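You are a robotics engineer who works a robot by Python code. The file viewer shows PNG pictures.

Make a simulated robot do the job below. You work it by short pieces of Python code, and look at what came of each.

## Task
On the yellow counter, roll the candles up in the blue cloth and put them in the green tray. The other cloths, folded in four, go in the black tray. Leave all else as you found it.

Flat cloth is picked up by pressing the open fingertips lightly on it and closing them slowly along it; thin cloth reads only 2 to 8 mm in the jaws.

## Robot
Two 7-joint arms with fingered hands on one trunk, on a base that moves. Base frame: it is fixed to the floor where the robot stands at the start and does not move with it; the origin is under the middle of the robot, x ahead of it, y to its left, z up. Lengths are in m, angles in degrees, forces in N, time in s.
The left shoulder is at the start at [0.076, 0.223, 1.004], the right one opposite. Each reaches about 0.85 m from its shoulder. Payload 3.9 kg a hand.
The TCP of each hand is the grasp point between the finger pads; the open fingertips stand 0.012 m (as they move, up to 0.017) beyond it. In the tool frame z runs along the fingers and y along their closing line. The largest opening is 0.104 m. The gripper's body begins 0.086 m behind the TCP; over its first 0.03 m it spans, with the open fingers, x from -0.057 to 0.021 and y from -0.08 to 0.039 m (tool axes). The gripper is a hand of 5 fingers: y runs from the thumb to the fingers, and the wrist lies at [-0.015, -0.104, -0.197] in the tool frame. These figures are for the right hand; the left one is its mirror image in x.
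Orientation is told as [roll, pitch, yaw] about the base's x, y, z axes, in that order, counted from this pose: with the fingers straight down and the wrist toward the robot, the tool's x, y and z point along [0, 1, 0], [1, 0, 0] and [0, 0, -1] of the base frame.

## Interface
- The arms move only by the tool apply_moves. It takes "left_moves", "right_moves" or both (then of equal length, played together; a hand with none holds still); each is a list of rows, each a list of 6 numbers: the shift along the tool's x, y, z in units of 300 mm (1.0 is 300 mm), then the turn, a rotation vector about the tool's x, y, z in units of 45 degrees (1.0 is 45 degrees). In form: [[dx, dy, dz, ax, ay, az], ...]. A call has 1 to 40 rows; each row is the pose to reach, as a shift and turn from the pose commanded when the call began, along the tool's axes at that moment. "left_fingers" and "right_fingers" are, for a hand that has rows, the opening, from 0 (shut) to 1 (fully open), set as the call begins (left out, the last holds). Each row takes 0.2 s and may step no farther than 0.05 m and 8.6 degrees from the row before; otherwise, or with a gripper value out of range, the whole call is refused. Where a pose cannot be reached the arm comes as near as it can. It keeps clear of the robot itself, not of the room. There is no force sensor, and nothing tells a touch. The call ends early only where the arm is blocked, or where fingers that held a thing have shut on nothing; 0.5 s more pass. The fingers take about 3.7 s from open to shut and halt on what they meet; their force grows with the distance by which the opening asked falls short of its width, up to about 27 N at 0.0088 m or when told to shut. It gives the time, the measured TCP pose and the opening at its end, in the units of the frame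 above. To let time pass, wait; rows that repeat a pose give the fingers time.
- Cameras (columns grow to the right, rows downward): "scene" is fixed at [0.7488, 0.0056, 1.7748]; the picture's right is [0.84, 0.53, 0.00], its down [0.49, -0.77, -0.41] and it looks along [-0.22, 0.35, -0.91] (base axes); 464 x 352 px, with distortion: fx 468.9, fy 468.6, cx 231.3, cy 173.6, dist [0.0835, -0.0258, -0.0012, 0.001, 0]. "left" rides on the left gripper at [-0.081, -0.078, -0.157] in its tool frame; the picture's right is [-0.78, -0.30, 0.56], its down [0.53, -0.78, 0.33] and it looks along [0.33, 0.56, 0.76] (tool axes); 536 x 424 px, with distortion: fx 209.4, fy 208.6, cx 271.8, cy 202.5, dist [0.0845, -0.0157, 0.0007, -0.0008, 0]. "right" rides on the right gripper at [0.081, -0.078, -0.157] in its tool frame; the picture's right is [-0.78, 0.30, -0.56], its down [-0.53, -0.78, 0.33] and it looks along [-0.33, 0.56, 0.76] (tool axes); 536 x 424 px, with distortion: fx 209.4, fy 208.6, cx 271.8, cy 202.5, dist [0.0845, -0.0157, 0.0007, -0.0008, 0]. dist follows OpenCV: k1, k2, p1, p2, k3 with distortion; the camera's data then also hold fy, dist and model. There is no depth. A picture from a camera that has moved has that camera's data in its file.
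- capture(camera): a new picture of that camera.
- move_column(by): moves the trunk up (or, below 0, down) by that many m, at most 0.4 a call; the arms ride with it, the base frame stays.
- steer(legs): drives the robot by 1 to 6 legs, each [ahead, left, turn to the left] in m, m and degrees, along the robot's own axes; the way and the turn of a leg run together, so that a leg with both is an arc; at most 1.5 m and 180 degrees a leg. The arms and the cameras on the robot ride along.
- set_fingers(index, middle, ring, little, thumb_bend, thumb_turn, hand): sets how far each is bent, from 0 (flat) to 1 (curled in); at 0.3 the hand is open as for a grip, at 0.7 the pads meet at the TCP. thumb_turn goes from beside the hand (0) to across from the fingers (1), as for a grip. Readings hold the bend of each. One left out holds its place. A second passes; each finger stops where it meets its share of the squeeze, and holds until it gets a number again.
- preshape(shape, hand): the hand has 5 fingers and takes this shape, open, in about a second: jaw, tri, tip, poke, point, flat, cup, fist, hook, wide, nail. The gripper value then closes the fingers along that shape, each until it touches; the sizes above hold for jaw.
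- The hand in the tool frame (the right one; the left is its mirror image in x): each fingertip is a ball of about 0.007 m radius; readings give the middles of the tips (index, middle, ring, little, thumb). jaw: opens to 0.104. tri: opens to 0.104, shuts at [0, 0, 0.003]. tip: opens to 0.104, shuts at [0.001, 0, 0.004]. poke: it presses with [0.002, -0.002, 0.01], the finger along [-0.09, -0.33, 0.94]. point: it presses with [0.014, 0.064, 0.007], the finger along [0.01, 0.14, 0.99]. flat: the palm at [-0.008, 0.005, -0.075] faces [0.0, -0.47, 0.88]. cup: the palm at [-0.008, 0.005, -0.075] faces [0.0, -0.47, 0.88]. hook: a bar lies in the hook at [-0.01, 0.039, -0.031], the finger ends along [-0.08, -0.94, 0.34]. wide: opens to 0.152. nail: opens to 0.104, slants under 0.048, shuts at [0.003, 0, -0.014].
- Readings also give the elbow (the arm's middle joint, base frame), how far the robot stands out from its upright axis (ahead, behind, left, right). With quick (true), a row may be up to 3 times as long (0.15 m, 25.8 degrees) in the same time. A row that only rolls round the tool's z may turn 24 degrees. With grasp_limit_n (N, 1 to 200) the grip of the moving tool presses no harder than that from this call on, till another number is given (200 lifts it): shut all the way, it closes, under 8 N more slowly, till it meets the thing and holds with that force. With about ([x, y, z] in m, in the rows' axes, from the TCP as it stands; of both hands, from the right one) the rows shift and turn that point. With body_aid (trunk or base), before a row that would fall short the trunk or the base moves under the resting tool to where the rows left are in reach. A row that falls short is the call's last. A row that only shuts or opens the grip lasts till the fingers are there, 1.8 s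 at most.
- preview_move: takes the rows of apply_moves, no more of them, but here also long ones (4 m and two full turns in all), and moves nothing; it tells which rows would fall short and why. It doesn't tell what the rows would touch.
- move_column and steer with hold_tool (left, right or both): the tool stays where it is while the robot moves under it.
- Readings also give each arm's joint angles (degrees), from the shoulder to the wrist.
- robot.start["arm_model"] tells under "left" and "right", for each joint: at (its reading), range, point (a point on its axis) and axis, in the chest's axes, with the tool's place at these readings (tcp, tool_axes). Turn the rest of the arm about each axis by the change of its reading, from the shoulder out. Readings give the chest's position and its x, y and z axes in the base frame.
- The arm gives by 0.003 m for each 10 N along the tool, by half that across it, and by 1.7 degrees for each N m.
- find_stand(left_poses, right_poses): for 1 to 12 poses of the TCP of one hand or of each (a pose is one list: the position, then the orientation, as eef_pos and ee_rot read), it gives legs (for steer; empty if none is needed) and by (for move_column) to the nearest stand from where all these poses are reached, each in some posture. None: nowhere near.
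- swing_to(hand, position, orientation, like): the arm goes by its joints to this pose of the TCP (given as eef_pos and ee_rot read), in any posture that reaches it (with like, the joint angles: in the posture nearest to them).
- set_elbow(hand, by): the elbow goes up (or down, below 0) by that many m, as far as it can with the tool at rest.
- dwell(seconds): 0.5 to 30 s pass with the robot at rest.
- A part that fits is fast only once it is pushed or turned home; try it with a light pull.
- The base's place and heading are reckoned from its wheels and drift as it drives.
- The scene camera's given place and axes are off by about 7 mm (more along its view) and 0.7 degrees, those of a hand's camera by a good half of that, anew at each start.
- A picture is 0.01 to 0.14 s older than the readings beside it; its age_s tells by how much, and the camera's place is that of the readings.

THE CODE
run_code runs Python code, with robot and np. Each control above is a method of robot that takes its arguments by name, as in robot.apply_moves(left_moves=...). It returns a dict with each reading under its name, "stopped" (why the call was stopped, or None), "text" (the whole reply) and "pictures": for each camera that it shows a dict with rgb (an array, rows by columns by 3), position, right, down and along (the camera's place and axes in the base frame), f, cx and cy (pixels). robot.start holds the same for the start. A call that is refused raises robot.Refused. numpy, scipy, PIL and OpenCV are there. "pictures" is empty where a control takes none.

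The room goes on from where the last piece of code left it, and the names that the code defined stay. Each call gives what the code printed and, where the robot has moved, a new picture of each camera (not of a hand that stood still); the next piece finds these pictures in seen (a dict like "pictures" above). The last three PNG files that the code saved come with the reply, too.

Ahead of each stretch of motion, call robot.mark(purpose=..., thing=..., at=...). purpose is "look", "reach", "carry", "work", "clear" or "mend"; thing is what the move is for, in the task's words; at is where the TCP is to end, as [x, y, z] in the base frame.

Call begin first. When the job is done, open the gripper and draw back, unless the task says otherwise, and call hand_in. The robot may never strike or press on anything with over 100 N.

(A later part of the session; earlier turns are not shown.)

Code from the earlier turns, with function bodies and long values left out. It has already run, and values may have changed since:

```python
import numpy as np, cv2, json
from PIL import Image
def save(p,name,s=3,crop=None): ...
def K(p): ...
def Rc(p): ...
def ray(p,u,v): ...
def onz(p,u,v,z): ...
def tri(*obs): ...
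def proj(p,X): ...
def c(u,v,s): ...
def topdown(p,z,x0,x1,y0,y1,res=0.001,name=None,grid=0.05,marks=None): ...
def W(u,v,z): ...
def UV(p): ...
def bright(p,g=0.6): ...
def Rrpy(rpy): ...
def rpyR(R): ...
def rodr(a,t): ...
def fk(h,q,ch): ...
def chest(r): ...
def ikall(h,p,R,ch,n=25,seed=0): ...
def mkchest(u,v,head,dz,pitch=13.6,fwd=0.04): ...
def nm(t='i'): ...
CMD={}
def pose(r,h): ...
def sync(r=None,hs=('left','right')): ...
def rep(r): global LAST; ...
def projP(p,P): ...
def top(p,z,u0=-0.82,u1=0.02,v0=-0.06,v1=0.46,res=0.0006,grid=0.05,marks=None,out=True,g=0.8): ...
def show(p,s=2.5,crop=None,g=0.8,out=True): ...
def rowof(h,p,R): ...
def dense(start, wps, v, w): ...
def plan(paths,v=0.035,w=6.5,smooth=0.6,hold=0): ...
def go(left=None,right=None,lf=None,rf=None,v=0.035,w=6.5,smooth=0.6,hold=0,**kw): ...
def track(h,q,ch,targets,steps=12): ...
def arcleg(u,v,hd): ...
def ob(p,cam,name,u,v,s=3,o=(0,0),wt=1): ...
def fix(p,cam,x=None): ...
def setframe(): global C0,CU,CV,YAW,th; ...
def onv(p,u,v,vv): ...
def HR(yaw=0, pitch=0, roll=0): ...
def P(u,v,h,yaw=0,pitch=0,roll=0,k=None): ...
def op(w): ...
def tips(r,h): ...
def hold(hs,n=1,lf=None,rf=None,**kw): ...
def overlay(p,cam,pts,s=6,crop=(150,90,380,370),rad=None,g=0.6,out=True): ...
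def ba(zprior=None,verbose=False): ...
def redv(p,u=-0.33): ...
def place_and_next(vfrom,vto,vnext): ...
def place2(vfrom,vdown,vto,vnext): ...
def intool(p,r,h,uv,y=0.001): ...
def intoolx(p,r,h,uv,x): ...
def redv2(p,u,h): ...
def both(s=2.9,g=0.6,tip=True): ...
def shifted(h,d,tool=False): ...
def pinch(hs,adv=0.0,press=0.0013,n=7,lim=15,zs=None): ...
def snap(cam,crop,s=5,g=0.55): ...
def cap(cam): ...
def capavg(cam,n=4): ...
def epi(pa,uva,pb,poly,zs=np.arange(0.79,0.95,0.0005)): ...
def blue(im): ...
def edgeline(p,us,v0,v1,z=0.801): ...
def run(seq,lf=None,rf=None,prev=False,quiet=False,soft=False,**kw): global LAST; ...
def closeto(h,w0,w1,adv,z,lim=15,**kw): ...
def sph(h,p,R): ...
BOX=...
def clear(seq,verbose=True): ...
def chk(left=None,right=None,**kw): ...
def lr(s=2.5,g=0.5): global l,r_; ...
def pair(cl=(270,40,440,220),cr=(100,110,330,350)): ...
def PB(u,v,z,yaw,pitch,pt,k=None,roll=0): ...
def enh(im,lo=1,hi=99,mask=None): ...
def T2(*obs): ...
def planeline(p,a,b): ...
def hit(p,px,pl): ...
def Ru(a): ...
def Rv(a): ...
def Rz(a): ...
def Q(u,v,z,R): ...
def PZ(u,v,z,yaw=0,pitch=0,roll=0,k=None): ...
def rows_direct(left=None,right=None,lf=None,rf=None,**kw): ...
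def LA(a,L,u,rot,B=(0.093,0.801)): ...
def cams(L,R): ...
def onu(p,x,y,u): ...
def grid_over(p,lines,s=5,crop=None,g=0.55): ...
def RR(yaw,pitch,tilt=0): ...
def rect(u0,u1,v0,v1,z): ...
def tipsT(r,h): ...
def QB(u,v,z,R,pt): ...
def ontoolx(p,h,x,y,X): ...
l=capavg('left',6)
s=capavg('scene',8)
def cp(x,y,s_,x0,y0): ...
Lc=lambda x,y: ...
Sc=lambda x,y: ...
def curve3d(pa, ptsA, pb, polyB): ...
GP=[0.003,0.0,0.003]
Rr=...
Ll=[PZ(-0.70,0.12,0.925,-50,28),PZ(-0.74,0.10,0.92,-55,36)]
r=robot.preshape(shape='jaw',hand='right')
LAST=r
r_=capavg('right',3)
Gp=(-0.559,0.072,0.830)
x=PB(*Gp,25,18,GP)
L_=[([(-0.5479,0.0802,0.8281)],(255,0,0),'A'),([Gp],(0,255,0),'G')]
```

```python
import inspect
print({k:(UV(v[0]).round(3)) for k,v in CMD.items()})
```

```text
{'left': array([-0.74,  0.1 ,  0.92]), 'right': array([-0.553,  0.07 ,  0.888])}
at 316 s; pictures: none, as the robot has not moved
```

```python
s=capavg('scene',4); show(s,3)
top(s,0.81,res=0.0006)
lr()
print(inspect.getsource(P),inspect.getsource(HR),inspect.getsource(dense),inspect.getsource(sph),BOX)
print(LAST['text'])
```

```text
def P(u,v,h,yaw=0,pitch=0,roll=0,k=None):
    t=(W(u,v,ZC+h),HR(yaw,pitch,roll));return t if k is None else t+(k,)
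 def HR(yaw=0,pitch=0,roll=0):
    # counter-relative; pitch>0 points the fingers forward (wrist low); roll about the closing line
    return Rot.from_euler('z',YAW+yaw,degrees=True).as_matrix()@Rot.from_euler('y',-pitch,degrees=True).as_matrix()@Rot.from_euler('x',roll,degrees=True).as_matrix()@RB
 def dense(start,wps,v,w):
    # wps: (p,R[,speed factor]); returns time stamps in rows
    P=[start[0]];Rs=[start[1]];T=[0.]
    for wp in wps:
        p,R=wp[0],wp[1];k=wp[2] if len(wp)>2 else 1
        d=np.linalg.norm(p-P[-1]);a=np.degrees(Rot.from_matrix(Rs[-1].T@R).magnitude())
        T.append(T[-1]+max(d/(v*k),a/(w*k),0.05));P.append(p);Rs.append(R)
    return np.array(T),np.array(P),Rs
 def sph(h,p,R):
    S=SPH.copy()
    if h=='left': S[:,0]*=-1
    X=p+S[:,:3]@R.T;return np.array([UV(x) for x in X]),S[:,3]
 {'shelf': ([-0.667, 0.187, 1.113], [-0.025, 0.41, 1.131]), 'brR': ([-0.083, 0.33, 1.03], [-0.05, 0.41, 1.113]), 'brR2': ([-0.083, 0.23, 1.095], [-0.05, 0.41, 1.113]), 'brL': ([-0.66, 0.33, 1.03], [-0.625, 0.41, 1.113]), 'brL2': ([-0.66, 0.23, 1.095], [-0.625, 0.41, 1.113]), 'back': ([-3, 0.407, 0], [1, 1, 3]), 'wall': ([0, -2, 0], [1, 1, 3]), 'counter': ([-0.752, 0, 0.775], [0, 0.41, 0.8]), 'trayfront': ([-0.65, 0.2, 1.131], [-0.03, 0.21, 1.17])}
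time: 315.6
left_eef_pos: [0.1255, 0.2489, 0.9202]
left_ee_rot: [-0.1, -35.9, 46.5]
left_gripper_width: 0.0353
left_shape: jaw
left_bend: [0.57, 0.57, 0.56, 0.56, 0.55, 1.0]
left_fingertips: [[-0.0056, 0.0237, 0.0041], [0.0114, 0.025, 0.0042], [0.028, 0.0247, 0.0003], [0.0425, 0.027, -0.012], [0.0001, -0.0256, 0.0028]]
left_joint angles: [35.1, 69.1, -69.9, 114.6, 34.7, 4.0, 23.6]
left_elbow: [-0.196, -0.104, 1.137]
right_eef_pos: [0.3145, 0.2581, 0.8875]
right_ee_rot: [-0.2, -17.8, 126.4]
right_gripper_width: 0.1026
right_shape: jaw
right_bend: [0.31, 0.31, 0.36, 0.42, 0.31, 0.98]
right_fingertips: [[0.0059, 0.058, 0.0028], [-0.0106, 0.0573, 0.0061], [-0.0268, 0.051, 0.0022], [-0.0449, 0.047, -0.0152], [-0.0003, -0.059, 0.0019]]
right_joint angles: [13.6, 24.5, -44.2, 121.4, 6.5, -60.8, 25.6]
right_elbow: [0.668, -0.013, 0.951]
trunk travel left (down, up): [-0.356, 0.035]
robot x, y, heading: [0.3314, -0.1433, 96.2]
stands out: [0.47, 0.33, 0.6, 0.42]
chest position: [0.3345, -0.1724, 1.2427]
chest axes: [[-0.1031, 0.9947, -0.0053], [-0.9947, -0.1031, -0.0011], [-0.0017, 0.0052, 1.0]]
at 316 s; pictures: im154.png, top155.png, i156.png
```

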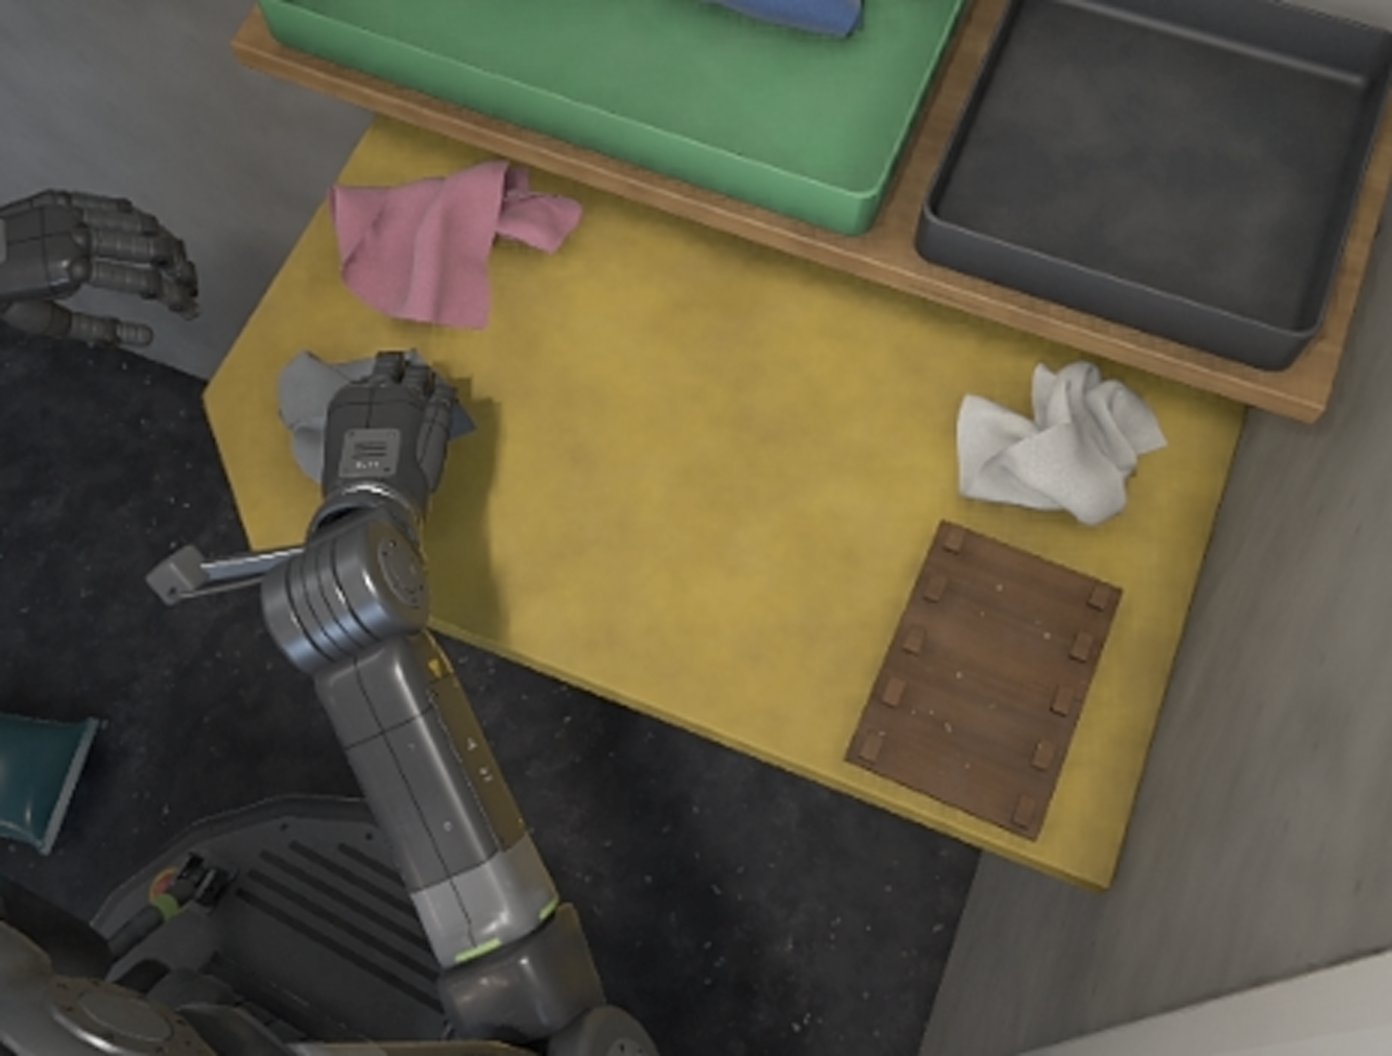

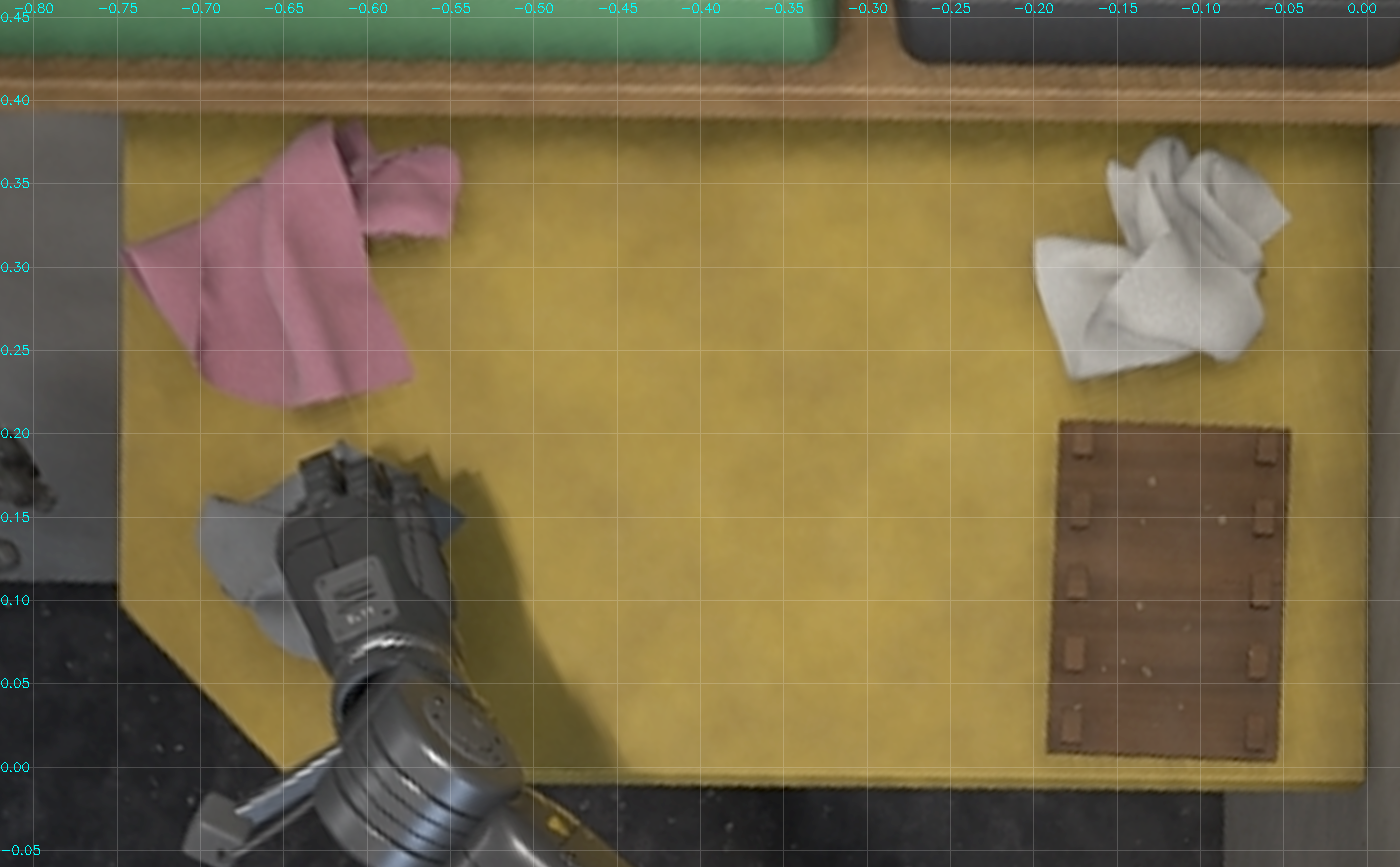

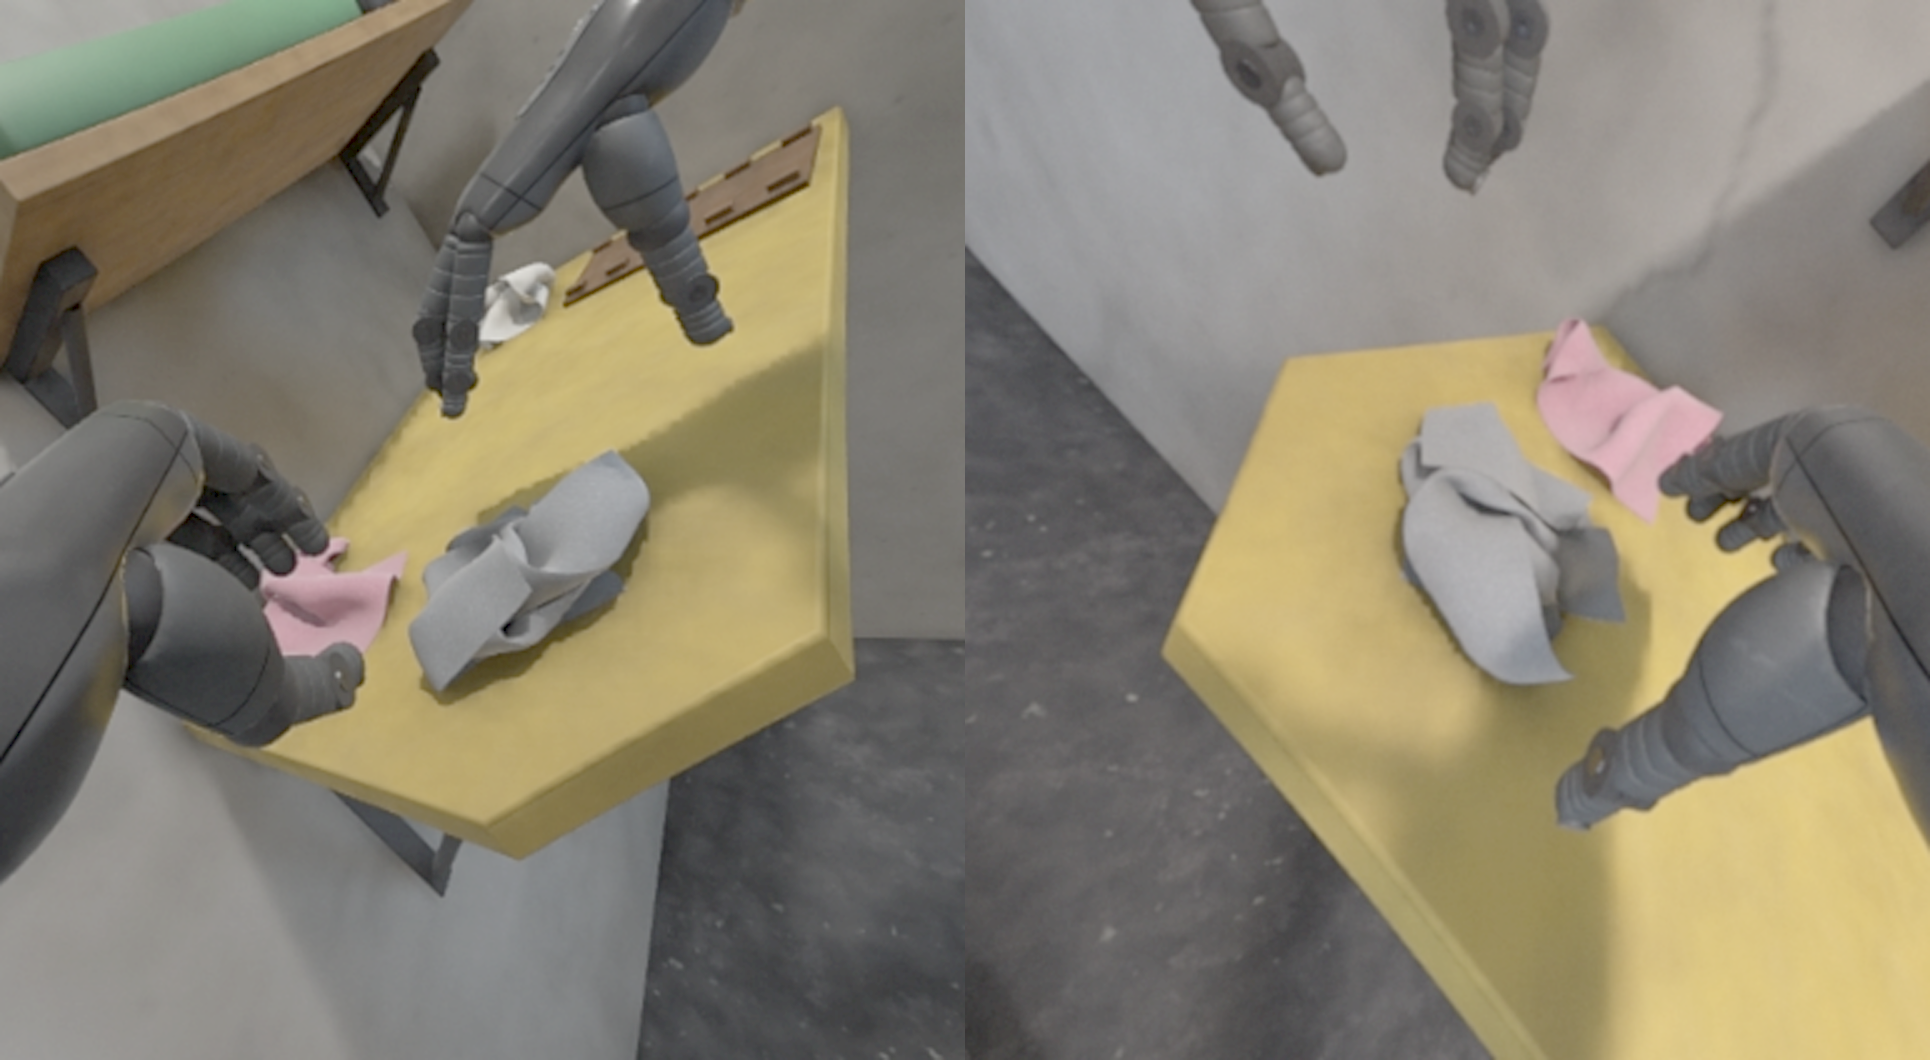

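```python
def LR2(xl,yl,xr,yr): return T2((l,*cp(xl,yl,2.5,150,0)),(r_,*cp(xr-965,yr,2.5,0,0)))
print(LR2(612,451,1573,679))
G=(-0.560,0.066,0.826)
A_=tuple(LR2(612,451,1573,679)[0])
a=grid_over(r_,[([G],(255,0,0),'G'),([A_],(0,255,0),'A')],7,(150,170,290,300))
b=grid_over(l,[([G],(255,0,0),'G'),([A_],(0,255,0),'A')],7,(300,160,440,290))
print(r_['position'],UV(r_['position']),UV(l['position']))
```

```text
(array([-0.5487,  0.0734,  0.829 ]), [0.0009, 0.0009])
[0.3185 0.1104 1.0119] [-0.5793 -0.0742  1.0119] [-0.8243 -0.0559  1.0029]
at 316 s; pictures: i157.png, i158.png
```

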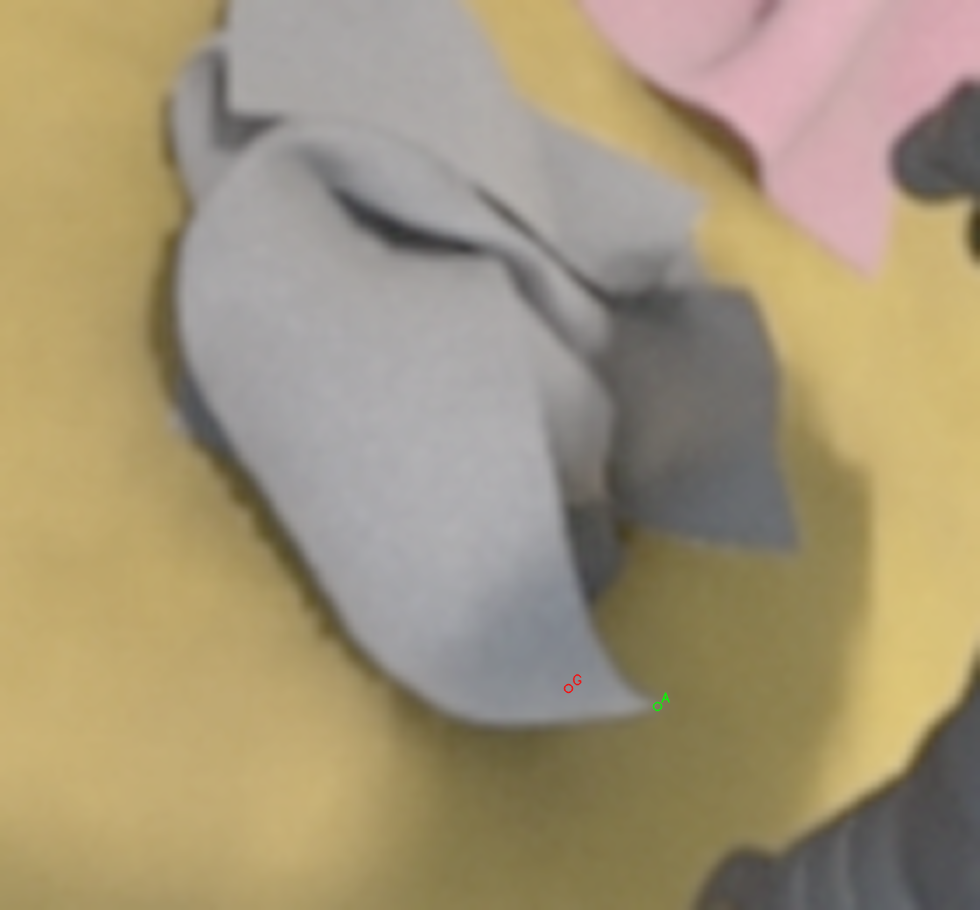

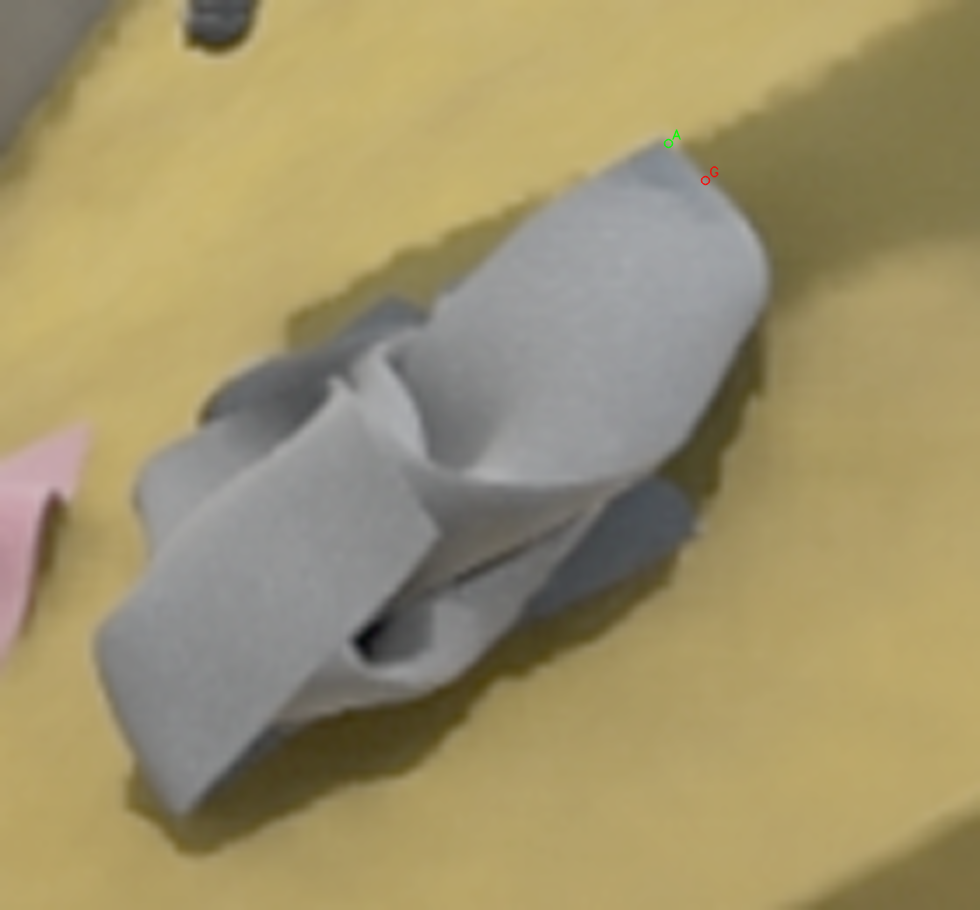

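```python
RZ=lambda pts:[cp(x,y,7,150,170) for x,y in pts]
LZ=lambda pts:[cp(x,y,7,300,160) for x,y in pts]
print('front hem');curve3d(r_,RZ([(650,710),(580,720),(500,722),(420,700),(350,640),(280,540),(200,400)]),l,LZ([(662,135),(700,175),(755,235),(768,280),(730,360),(680,445),(600,480),(470,478)]))
print('back hem');curve3d(r_,RZ([(620,675),(590,615),(565,520),(545,420),(525,320)]),l,LZ([(662,135),(600,172),(520,220),(440,298),(425,325),(385,350)]));
```

```text
front hem
[242.4 270.9] (array([-0.549 ,  0.0728,  0.828 ]), 0.0)
[232.4 272.4] (array([-0.5438,  0.1326,  0.7336]), 0.0)
[220.9 272.6] (array([-0.5627,  0.0626,  0.8135]), 0.0)
[209.5 269.5] (array([-0.5731,  0.0592,  0.809 ]), 0.001)
[199.5 260.9] (array([-0.5864,  0.0522,  0.8186]), 0.0021)
[189.5 246.6] (array([-0.6023,  0.0454,  0.8312]), 0.0015)
[178.1 226.6] (array([-0.6205,  0.038 ,  0.8465]), 0.0)
back hem
[238.1 265.9] (array([-0.5568,  0.0686,  0.8356]), 0.0014)
[233.8 257.4] (array([-0.5666,  0.0648,  0.8423]), 0.0005)
[230.2 243.8] (array([-0.5791,  0.0675,  0.8475]), 0.0)
[227.4 229.5] (array([-0.5918,  0.0734,  0.8513]), 0.0)
[224.5 215.2] (array([-0.6054,  0.0822,  0.8525]), 0.0)
at 316 s; pictures: none, as the robot has not moved
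```

```python
G=(-0.5615,0.0655,0.826)
robot.mark(purpose='reach',thing='grey cloth',at=list(map(float,PB(*G,25,18,GP)[0])))
p0=CMD['right'][0];p1,R1=PB(*G,25,18,GP)
ts=np.linspace(0,1,15)[1:]
f=np.interp(ts,[0,0.55,0.9,1],[0,0.35,0.93,1])
r=run({'right':[(p0+(p1-p0)*x,R1) for x in f]},rf=op(0.026),soft=True)
print(tips(r,'right'))
lr()
```

```text
t 319.0 stopped None
  left uvz [-0.7409  0.0998  0.9203] rot [-0.1, -35.9, 46.4] w 0.0353 elb [-1.13 -0.18  1.14] q [35, 69, -70, 115, 35, 4, 24]
  right uvz [-0.5592  0.0667  0.8287] rot [-0.2, -17.8, 126.3] w 0.0276 elb [-0.27 -0.29  0.94] q [10, 24, -46, 114, 1, -51, 27]
[[0.2933 0.2657 0.8311]
 [0.3067 0.276  0.8319]
 [0.3197 0.2843 0.8352]
 [0.3337 0.2925 0.8481]
 [0.3208 0.2367 0.8205]]
at 319 s; pictures: scene, right, i159.png
```

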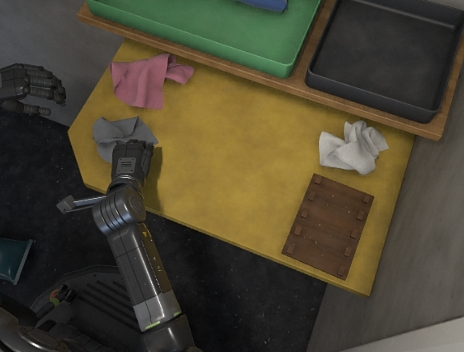

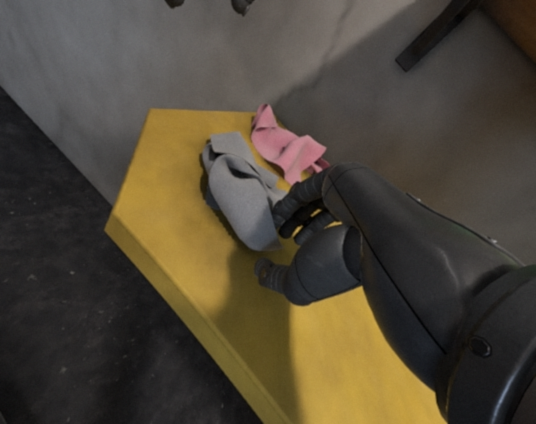

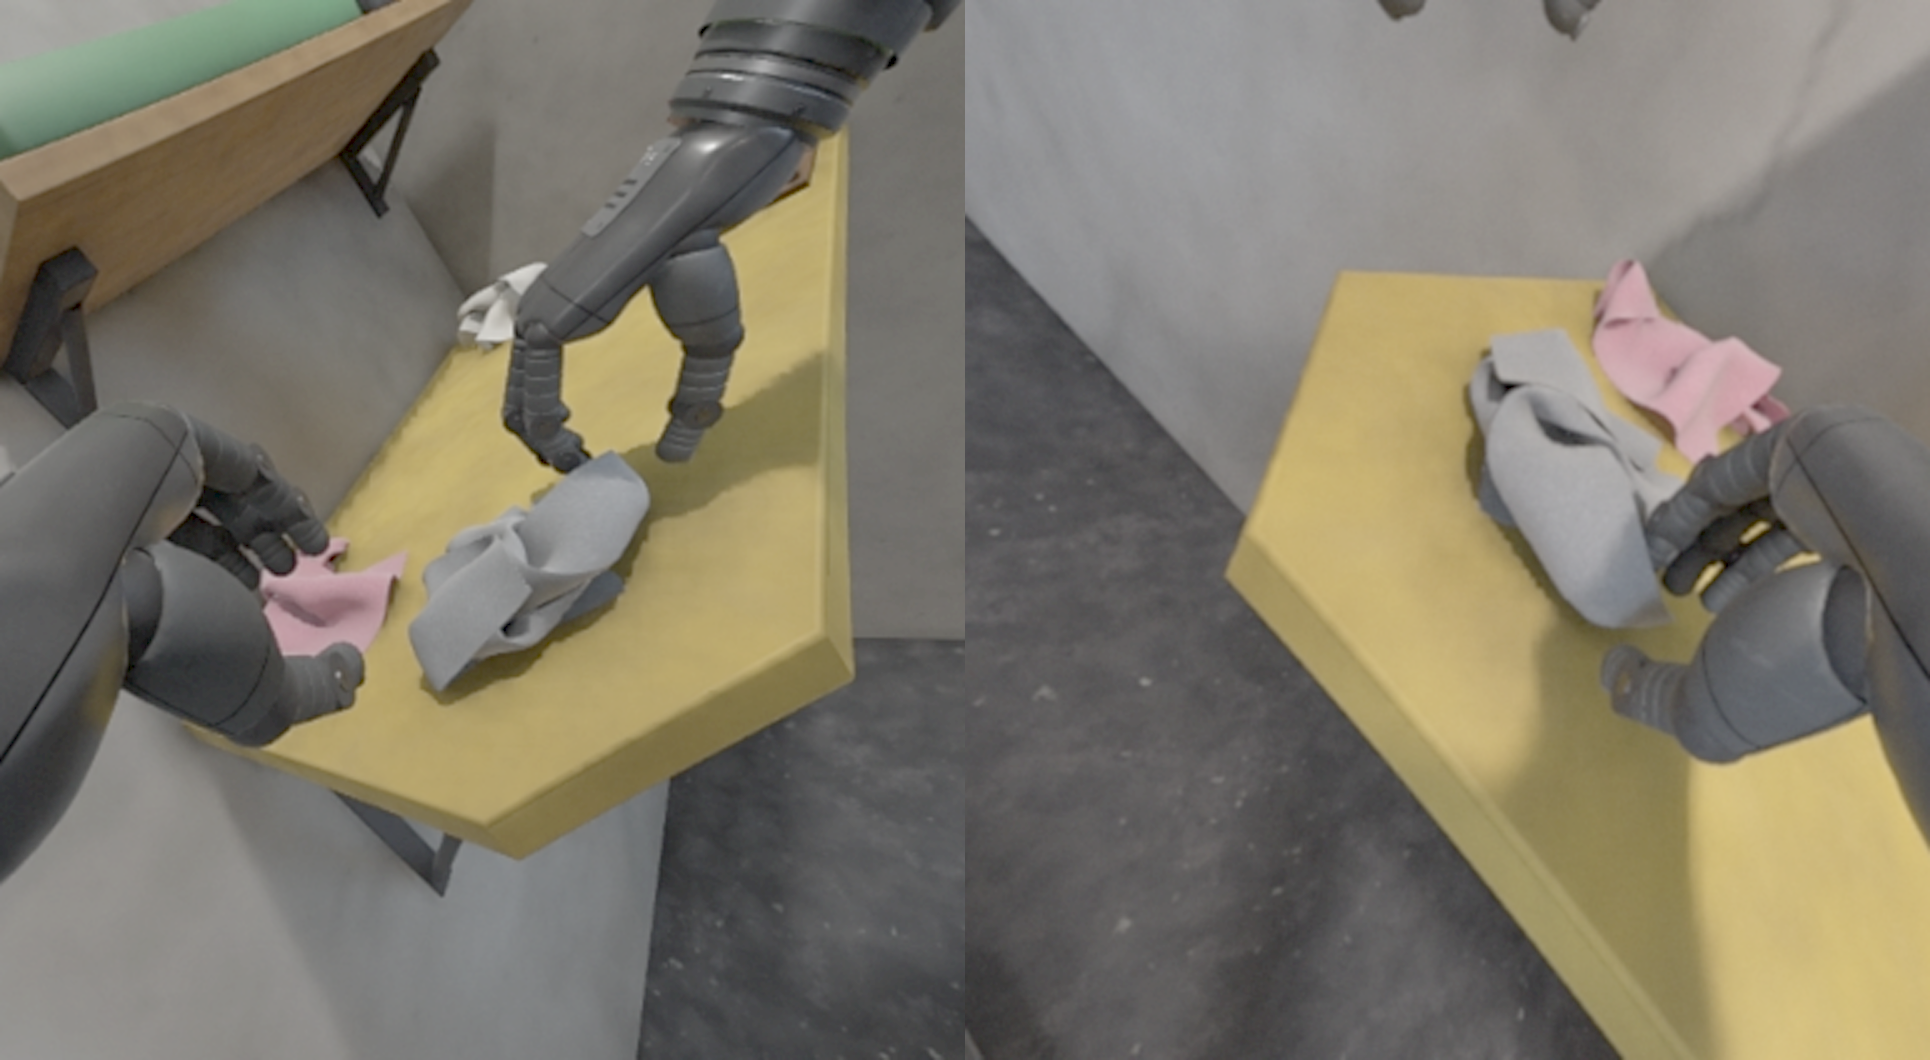

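```python
print(LR2(612,451,1670,620))
T=[tuple(UV(t)) for t in tips(LAST,'right')]
print(np.round(T,4))
m=[([G],(255,0,0),'G'),([T[0]],(0,255,255),'i'),([T[1]],(0,255,255),'m'),([T[4]],(0,255,255),'t')]
a=grid_over(r_,m,8,(210,180,320,300))
b=grid_over(l,m,8,(330,130,450,250))
print(T2((l,*cp(678,447,2.5,150,0)),(r_,*cp(1622-965,665,2.5,0,0))))
```

```text
(array([-0.5502,  0.0725,  0.829 ]), [0.0016, 0.0016])
[[-0.5731  0.083   0.8311]
 [-0.5579  0.0904  0.8319]
 [-0.5435  0.0959  0.8352]
 [-0.5282  0.1013  0.8481]
 [-0.5519  0.0491  0.8205]]
(array([-0.5535,  0.0436,  0.8242]), [0.0008, 0.0008])
at 319 s; pictures: i160.png, i161.png
```

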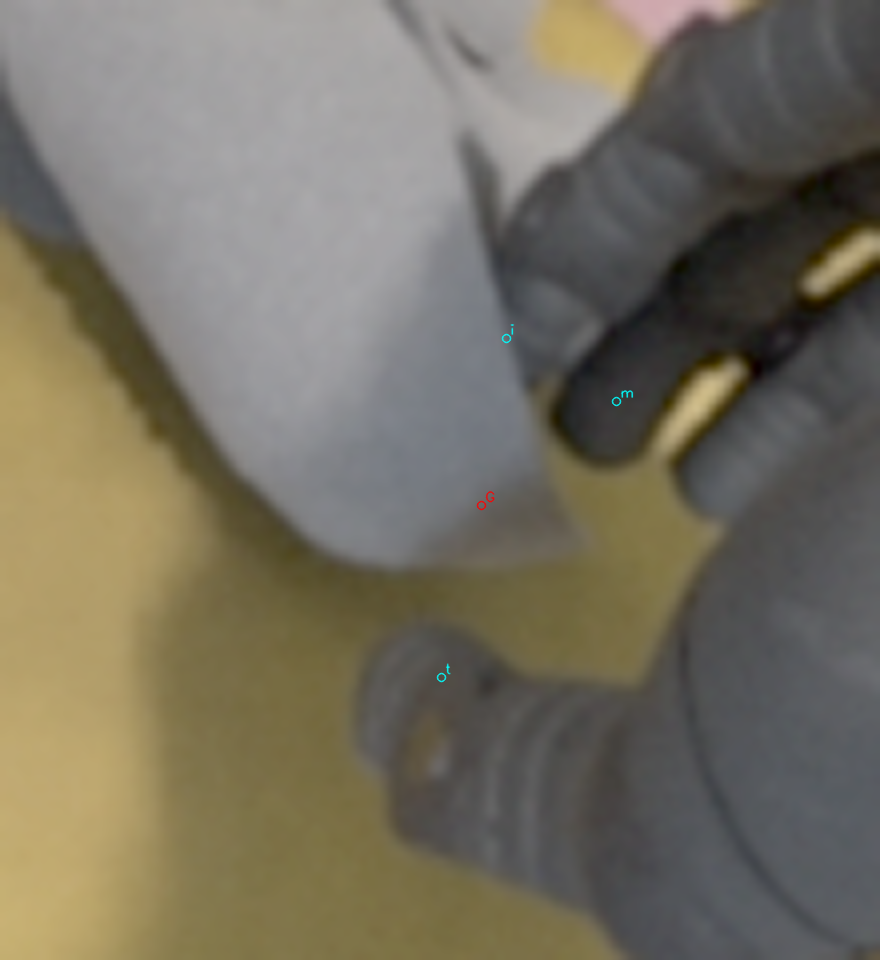

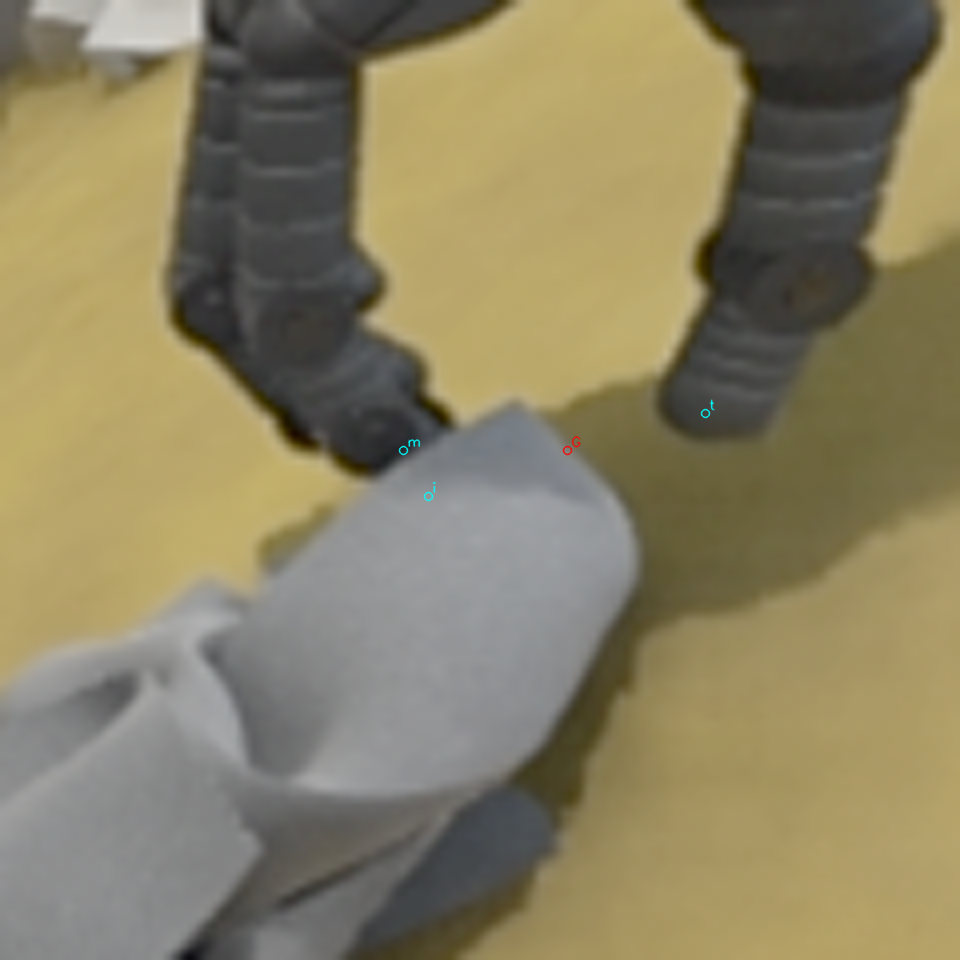

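```python
p1,R1=PB(-0.564,0.065,0.8255,25,18,GP)
r=run({'right':[(p1,R1)]*6},rf=0.0,soft=True,grasp_limit_n=20)
tgt=QB(-0.46,0.05,1.15,RR(20,40,10),GP)
robot.mark(purpose='carry',thing='grey cloth',at=list(map(float,tgt[0])))
path=[PB(-0.562,0.065,0.87,25,20,GP,0.6),QB(-0.52,0.06,1.0,RR(22,30,5),GP),tgt]
chk(right=path)
a=cap('left');show(a,4,(300,100,480,280),0.55)
```

```text
t 320.7 stopped None
  left uvz [-0.7409  0.0998  0.9203] rot [-0.1, -35.9, 46.4] w 0.0353 elb [-1.13 -0.18  1.14] q [35, 69, -70, 115, 35, 4, 24]
  right uvz [-0.5622  0.0661  0.8279] rot [-0.2, -17.8, 126.4] w 0.0 elb [-0.27 -0.29  0.94] q [9, 24, -46, 114, 0, -51, 27]
clear {}
13 rows right hand would fall short: row 9, 10, 11, 12, 13 (row 9: joint 4 at its end (1 is at the shoulder); short by 0.03 m and 2.0 degrees; the last pose is in reach with the trunk moved by -0.15 m; with body_aid the robot looks for a place from which the rows are in reach)
right
at 321 s; pictures: scene, right, im162.png
```

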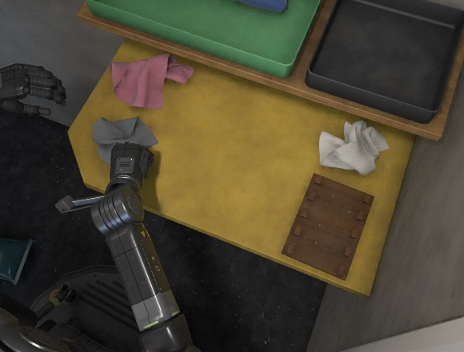

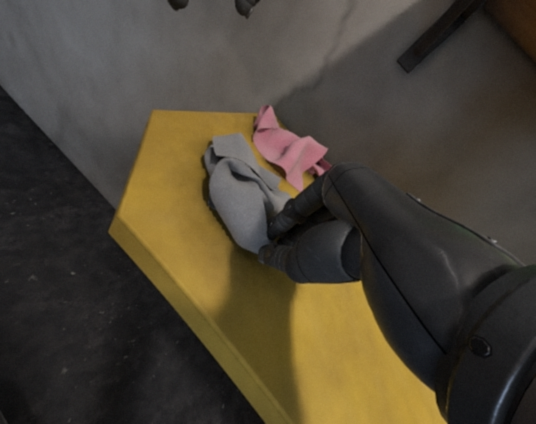

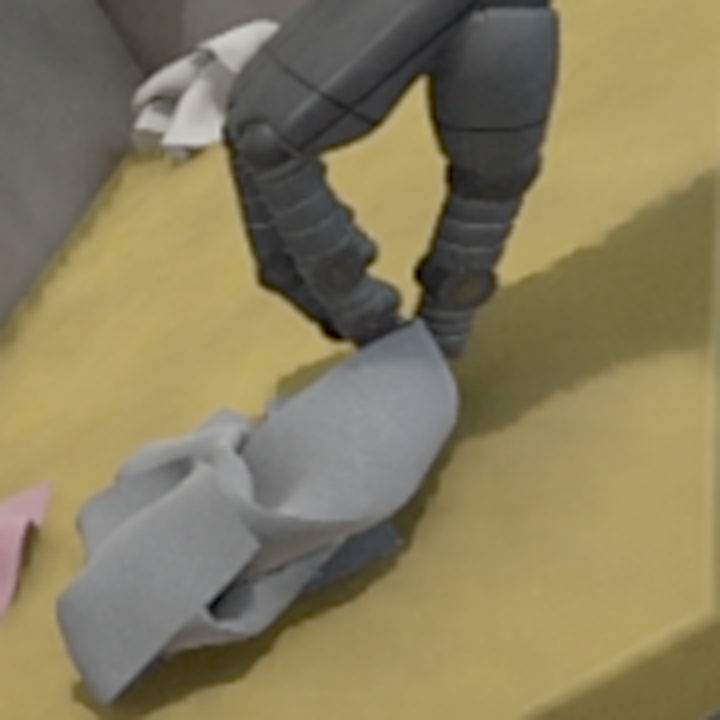

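```python
b=capavg('right',2);show(b,8,(210,180,320,300),0.5)
a=capavg('left',2);show(a,10,(360,140,440,220),0.5)
for t in [QB(-0.48,0.09,1.13,RR(15,22,10),GP),QB(-0.48,0.09,1.11,RR(15,30,10),GP),QB(-0.46,0.09,1.10,RR(15,30,20),GP),QB(-0.46,0.10,1.12,RR(10,25,0),GP)]:
    chk(right=[PB(-0.562,0.065,0.87,25,20,GP,0.6),t])
```

```text
clear {}
13 rows every row is in reach
right 
clear {}
12 rows every row is in reach
right 
clear {}
12 rows every row is in reach
right 
clear {}
12 rows every row is in reach
right
at 321 s; pictures: scene, im163.png, im164.png
```

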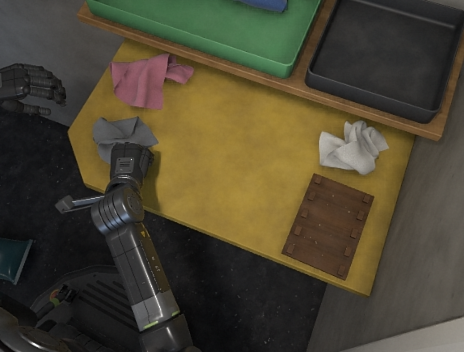

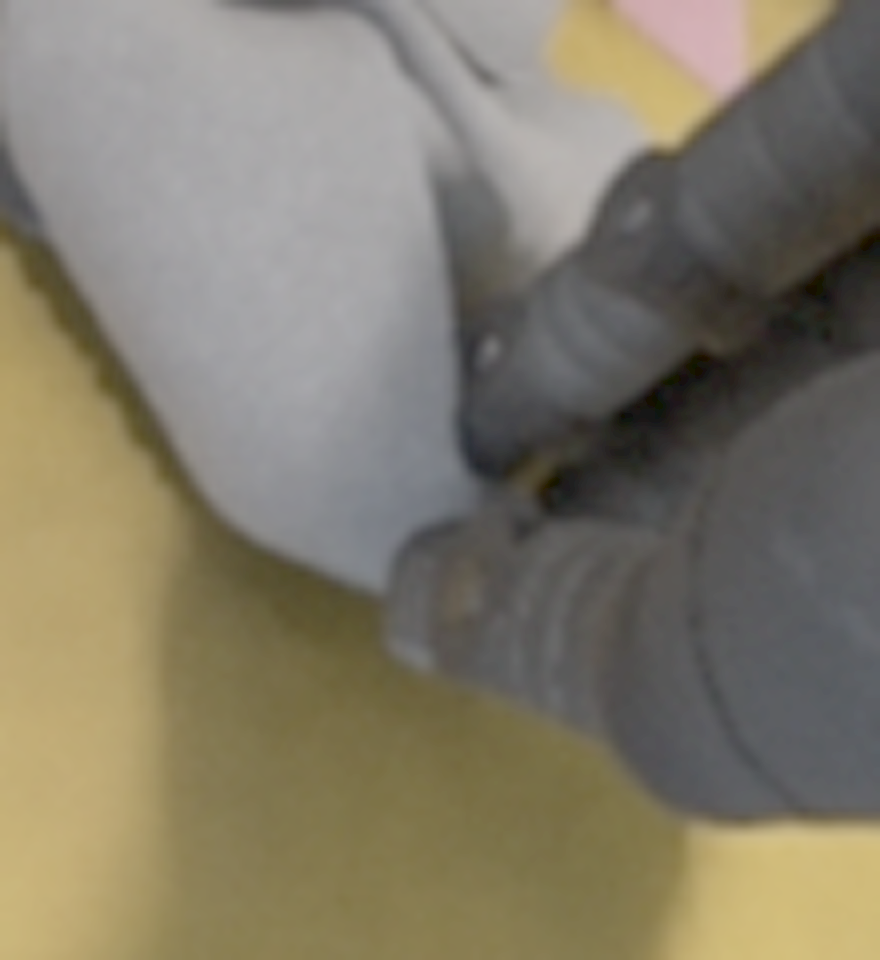

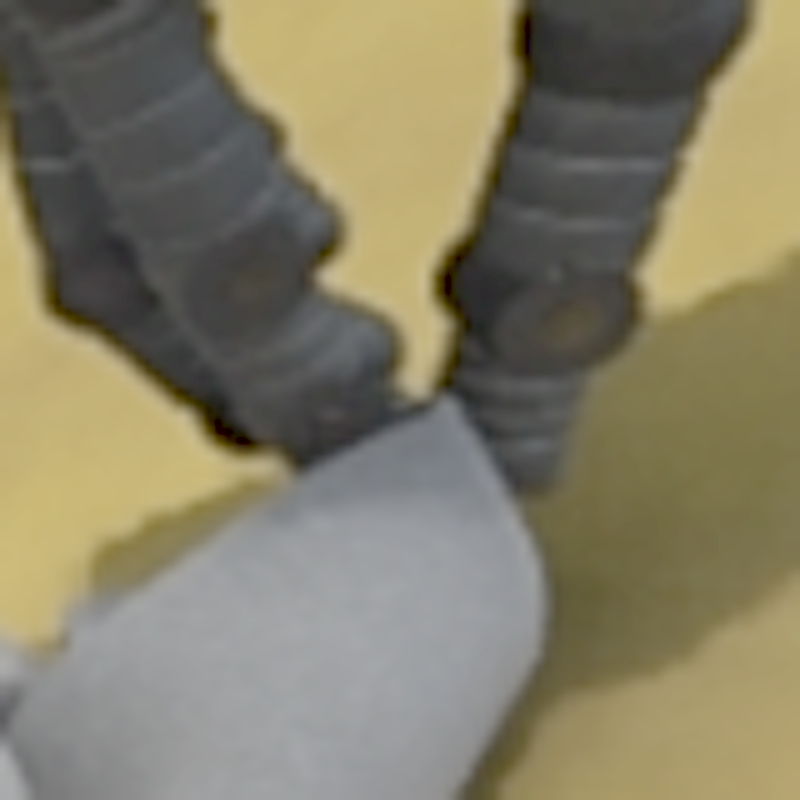

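```python
r=go(right=[PB(-0.562,0.066,0.85,25,18,GP,0.5),QB(-0.555,0.068,0.90,RR(23,20,2),GP)],soft=True)
l=cap('left');r_=cap('right');Image.fromarray(np.hstack([show(l,2.5,(150,0,536,424),.5,False),show(r_,2.5,(0,0,386,424),.5,False)])).save(nm())
```

```text
t 322.0 stopped None
  left uvz [-0.7409  0.0999  0.9202] rot [-0.1, -35.9, 46.5] w 0.0353 elb [-1.13 -0.18  1.14] q [35, 69, -70, 115, 35, 4, 24]
  right uvz [-0.5526  0.0686  0.9027] rot [-2.2, -18.9, 125.3] w 0.0 elb [-0.27 -0.27  0.95] q [13, 24, -44, 124, 2, -64, 26]
at 322 s; pictures: scene, right, i165.png
```

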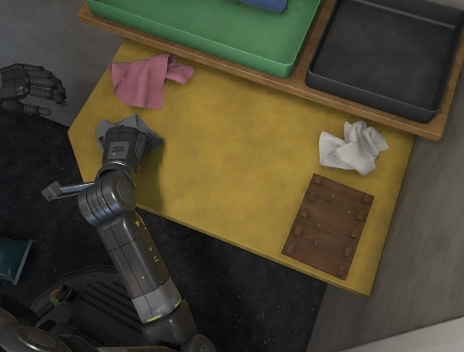

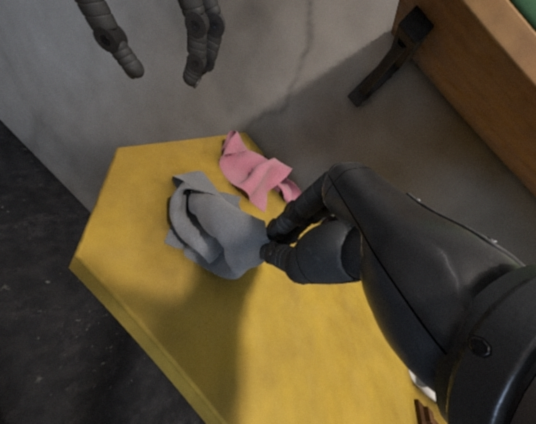

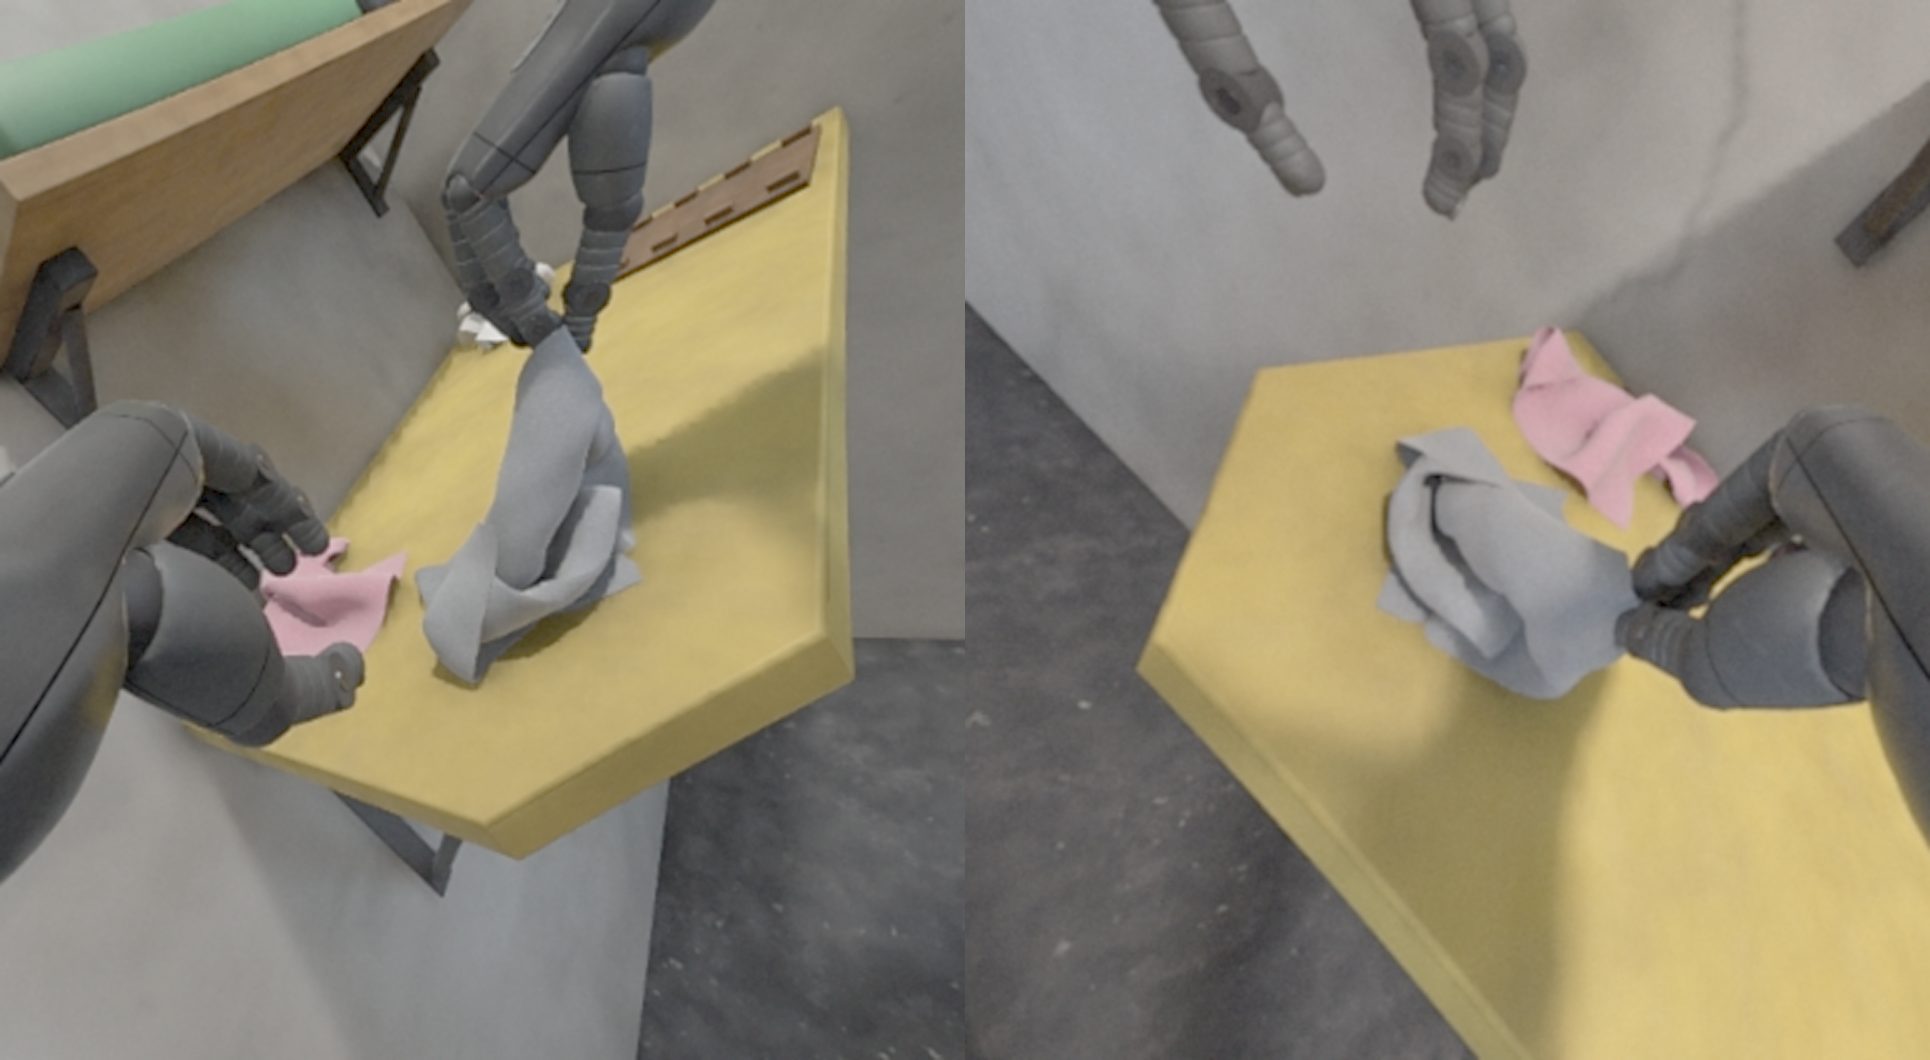

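```python
tgt=QB(-0.48,0.09,1.135,RR(15,22,10),GP)
robot.mark(purpose='carry',thing='grey cloth',at=list(map(float,tgt[0])))
r=go(right=[QB(-0.54,0.075,1.0,RR(20,21,5),GP),tgt],v=0.03,soft=True)
def lr1(s=2.5,g=0.5):
    global l,r_
    l,r_=cap('left'),cap('right');Image.fromarray(np.hstack([show(l,s,(150,0,536,424),g,False),show(r_,s,(0,0,386,424),g,False)])).save(nm())
lr1(); s=cap('scene'); show(s,4,(60,0,360,280),0.7)
```

```text
t 325.2 stopped None
  left uvz [-0.7416  0.0999  0.92  ] rot [-0.2, -35.9, 46.5] w 0.0353 elb [-1.13 -0.18  1.14] q [35, 69, -70, 115, 35, 4, 24]
  right uvz [-0.479   0.0903  1.1374] rot [-10.4, -19.1, 120.1] w 0.0 elb [-0.28 -0.11  1.04] q [47, 17, -29, 136, 21, -111, 22]
at 328 s; pictures: scene, right, i166.png, im167.png
```

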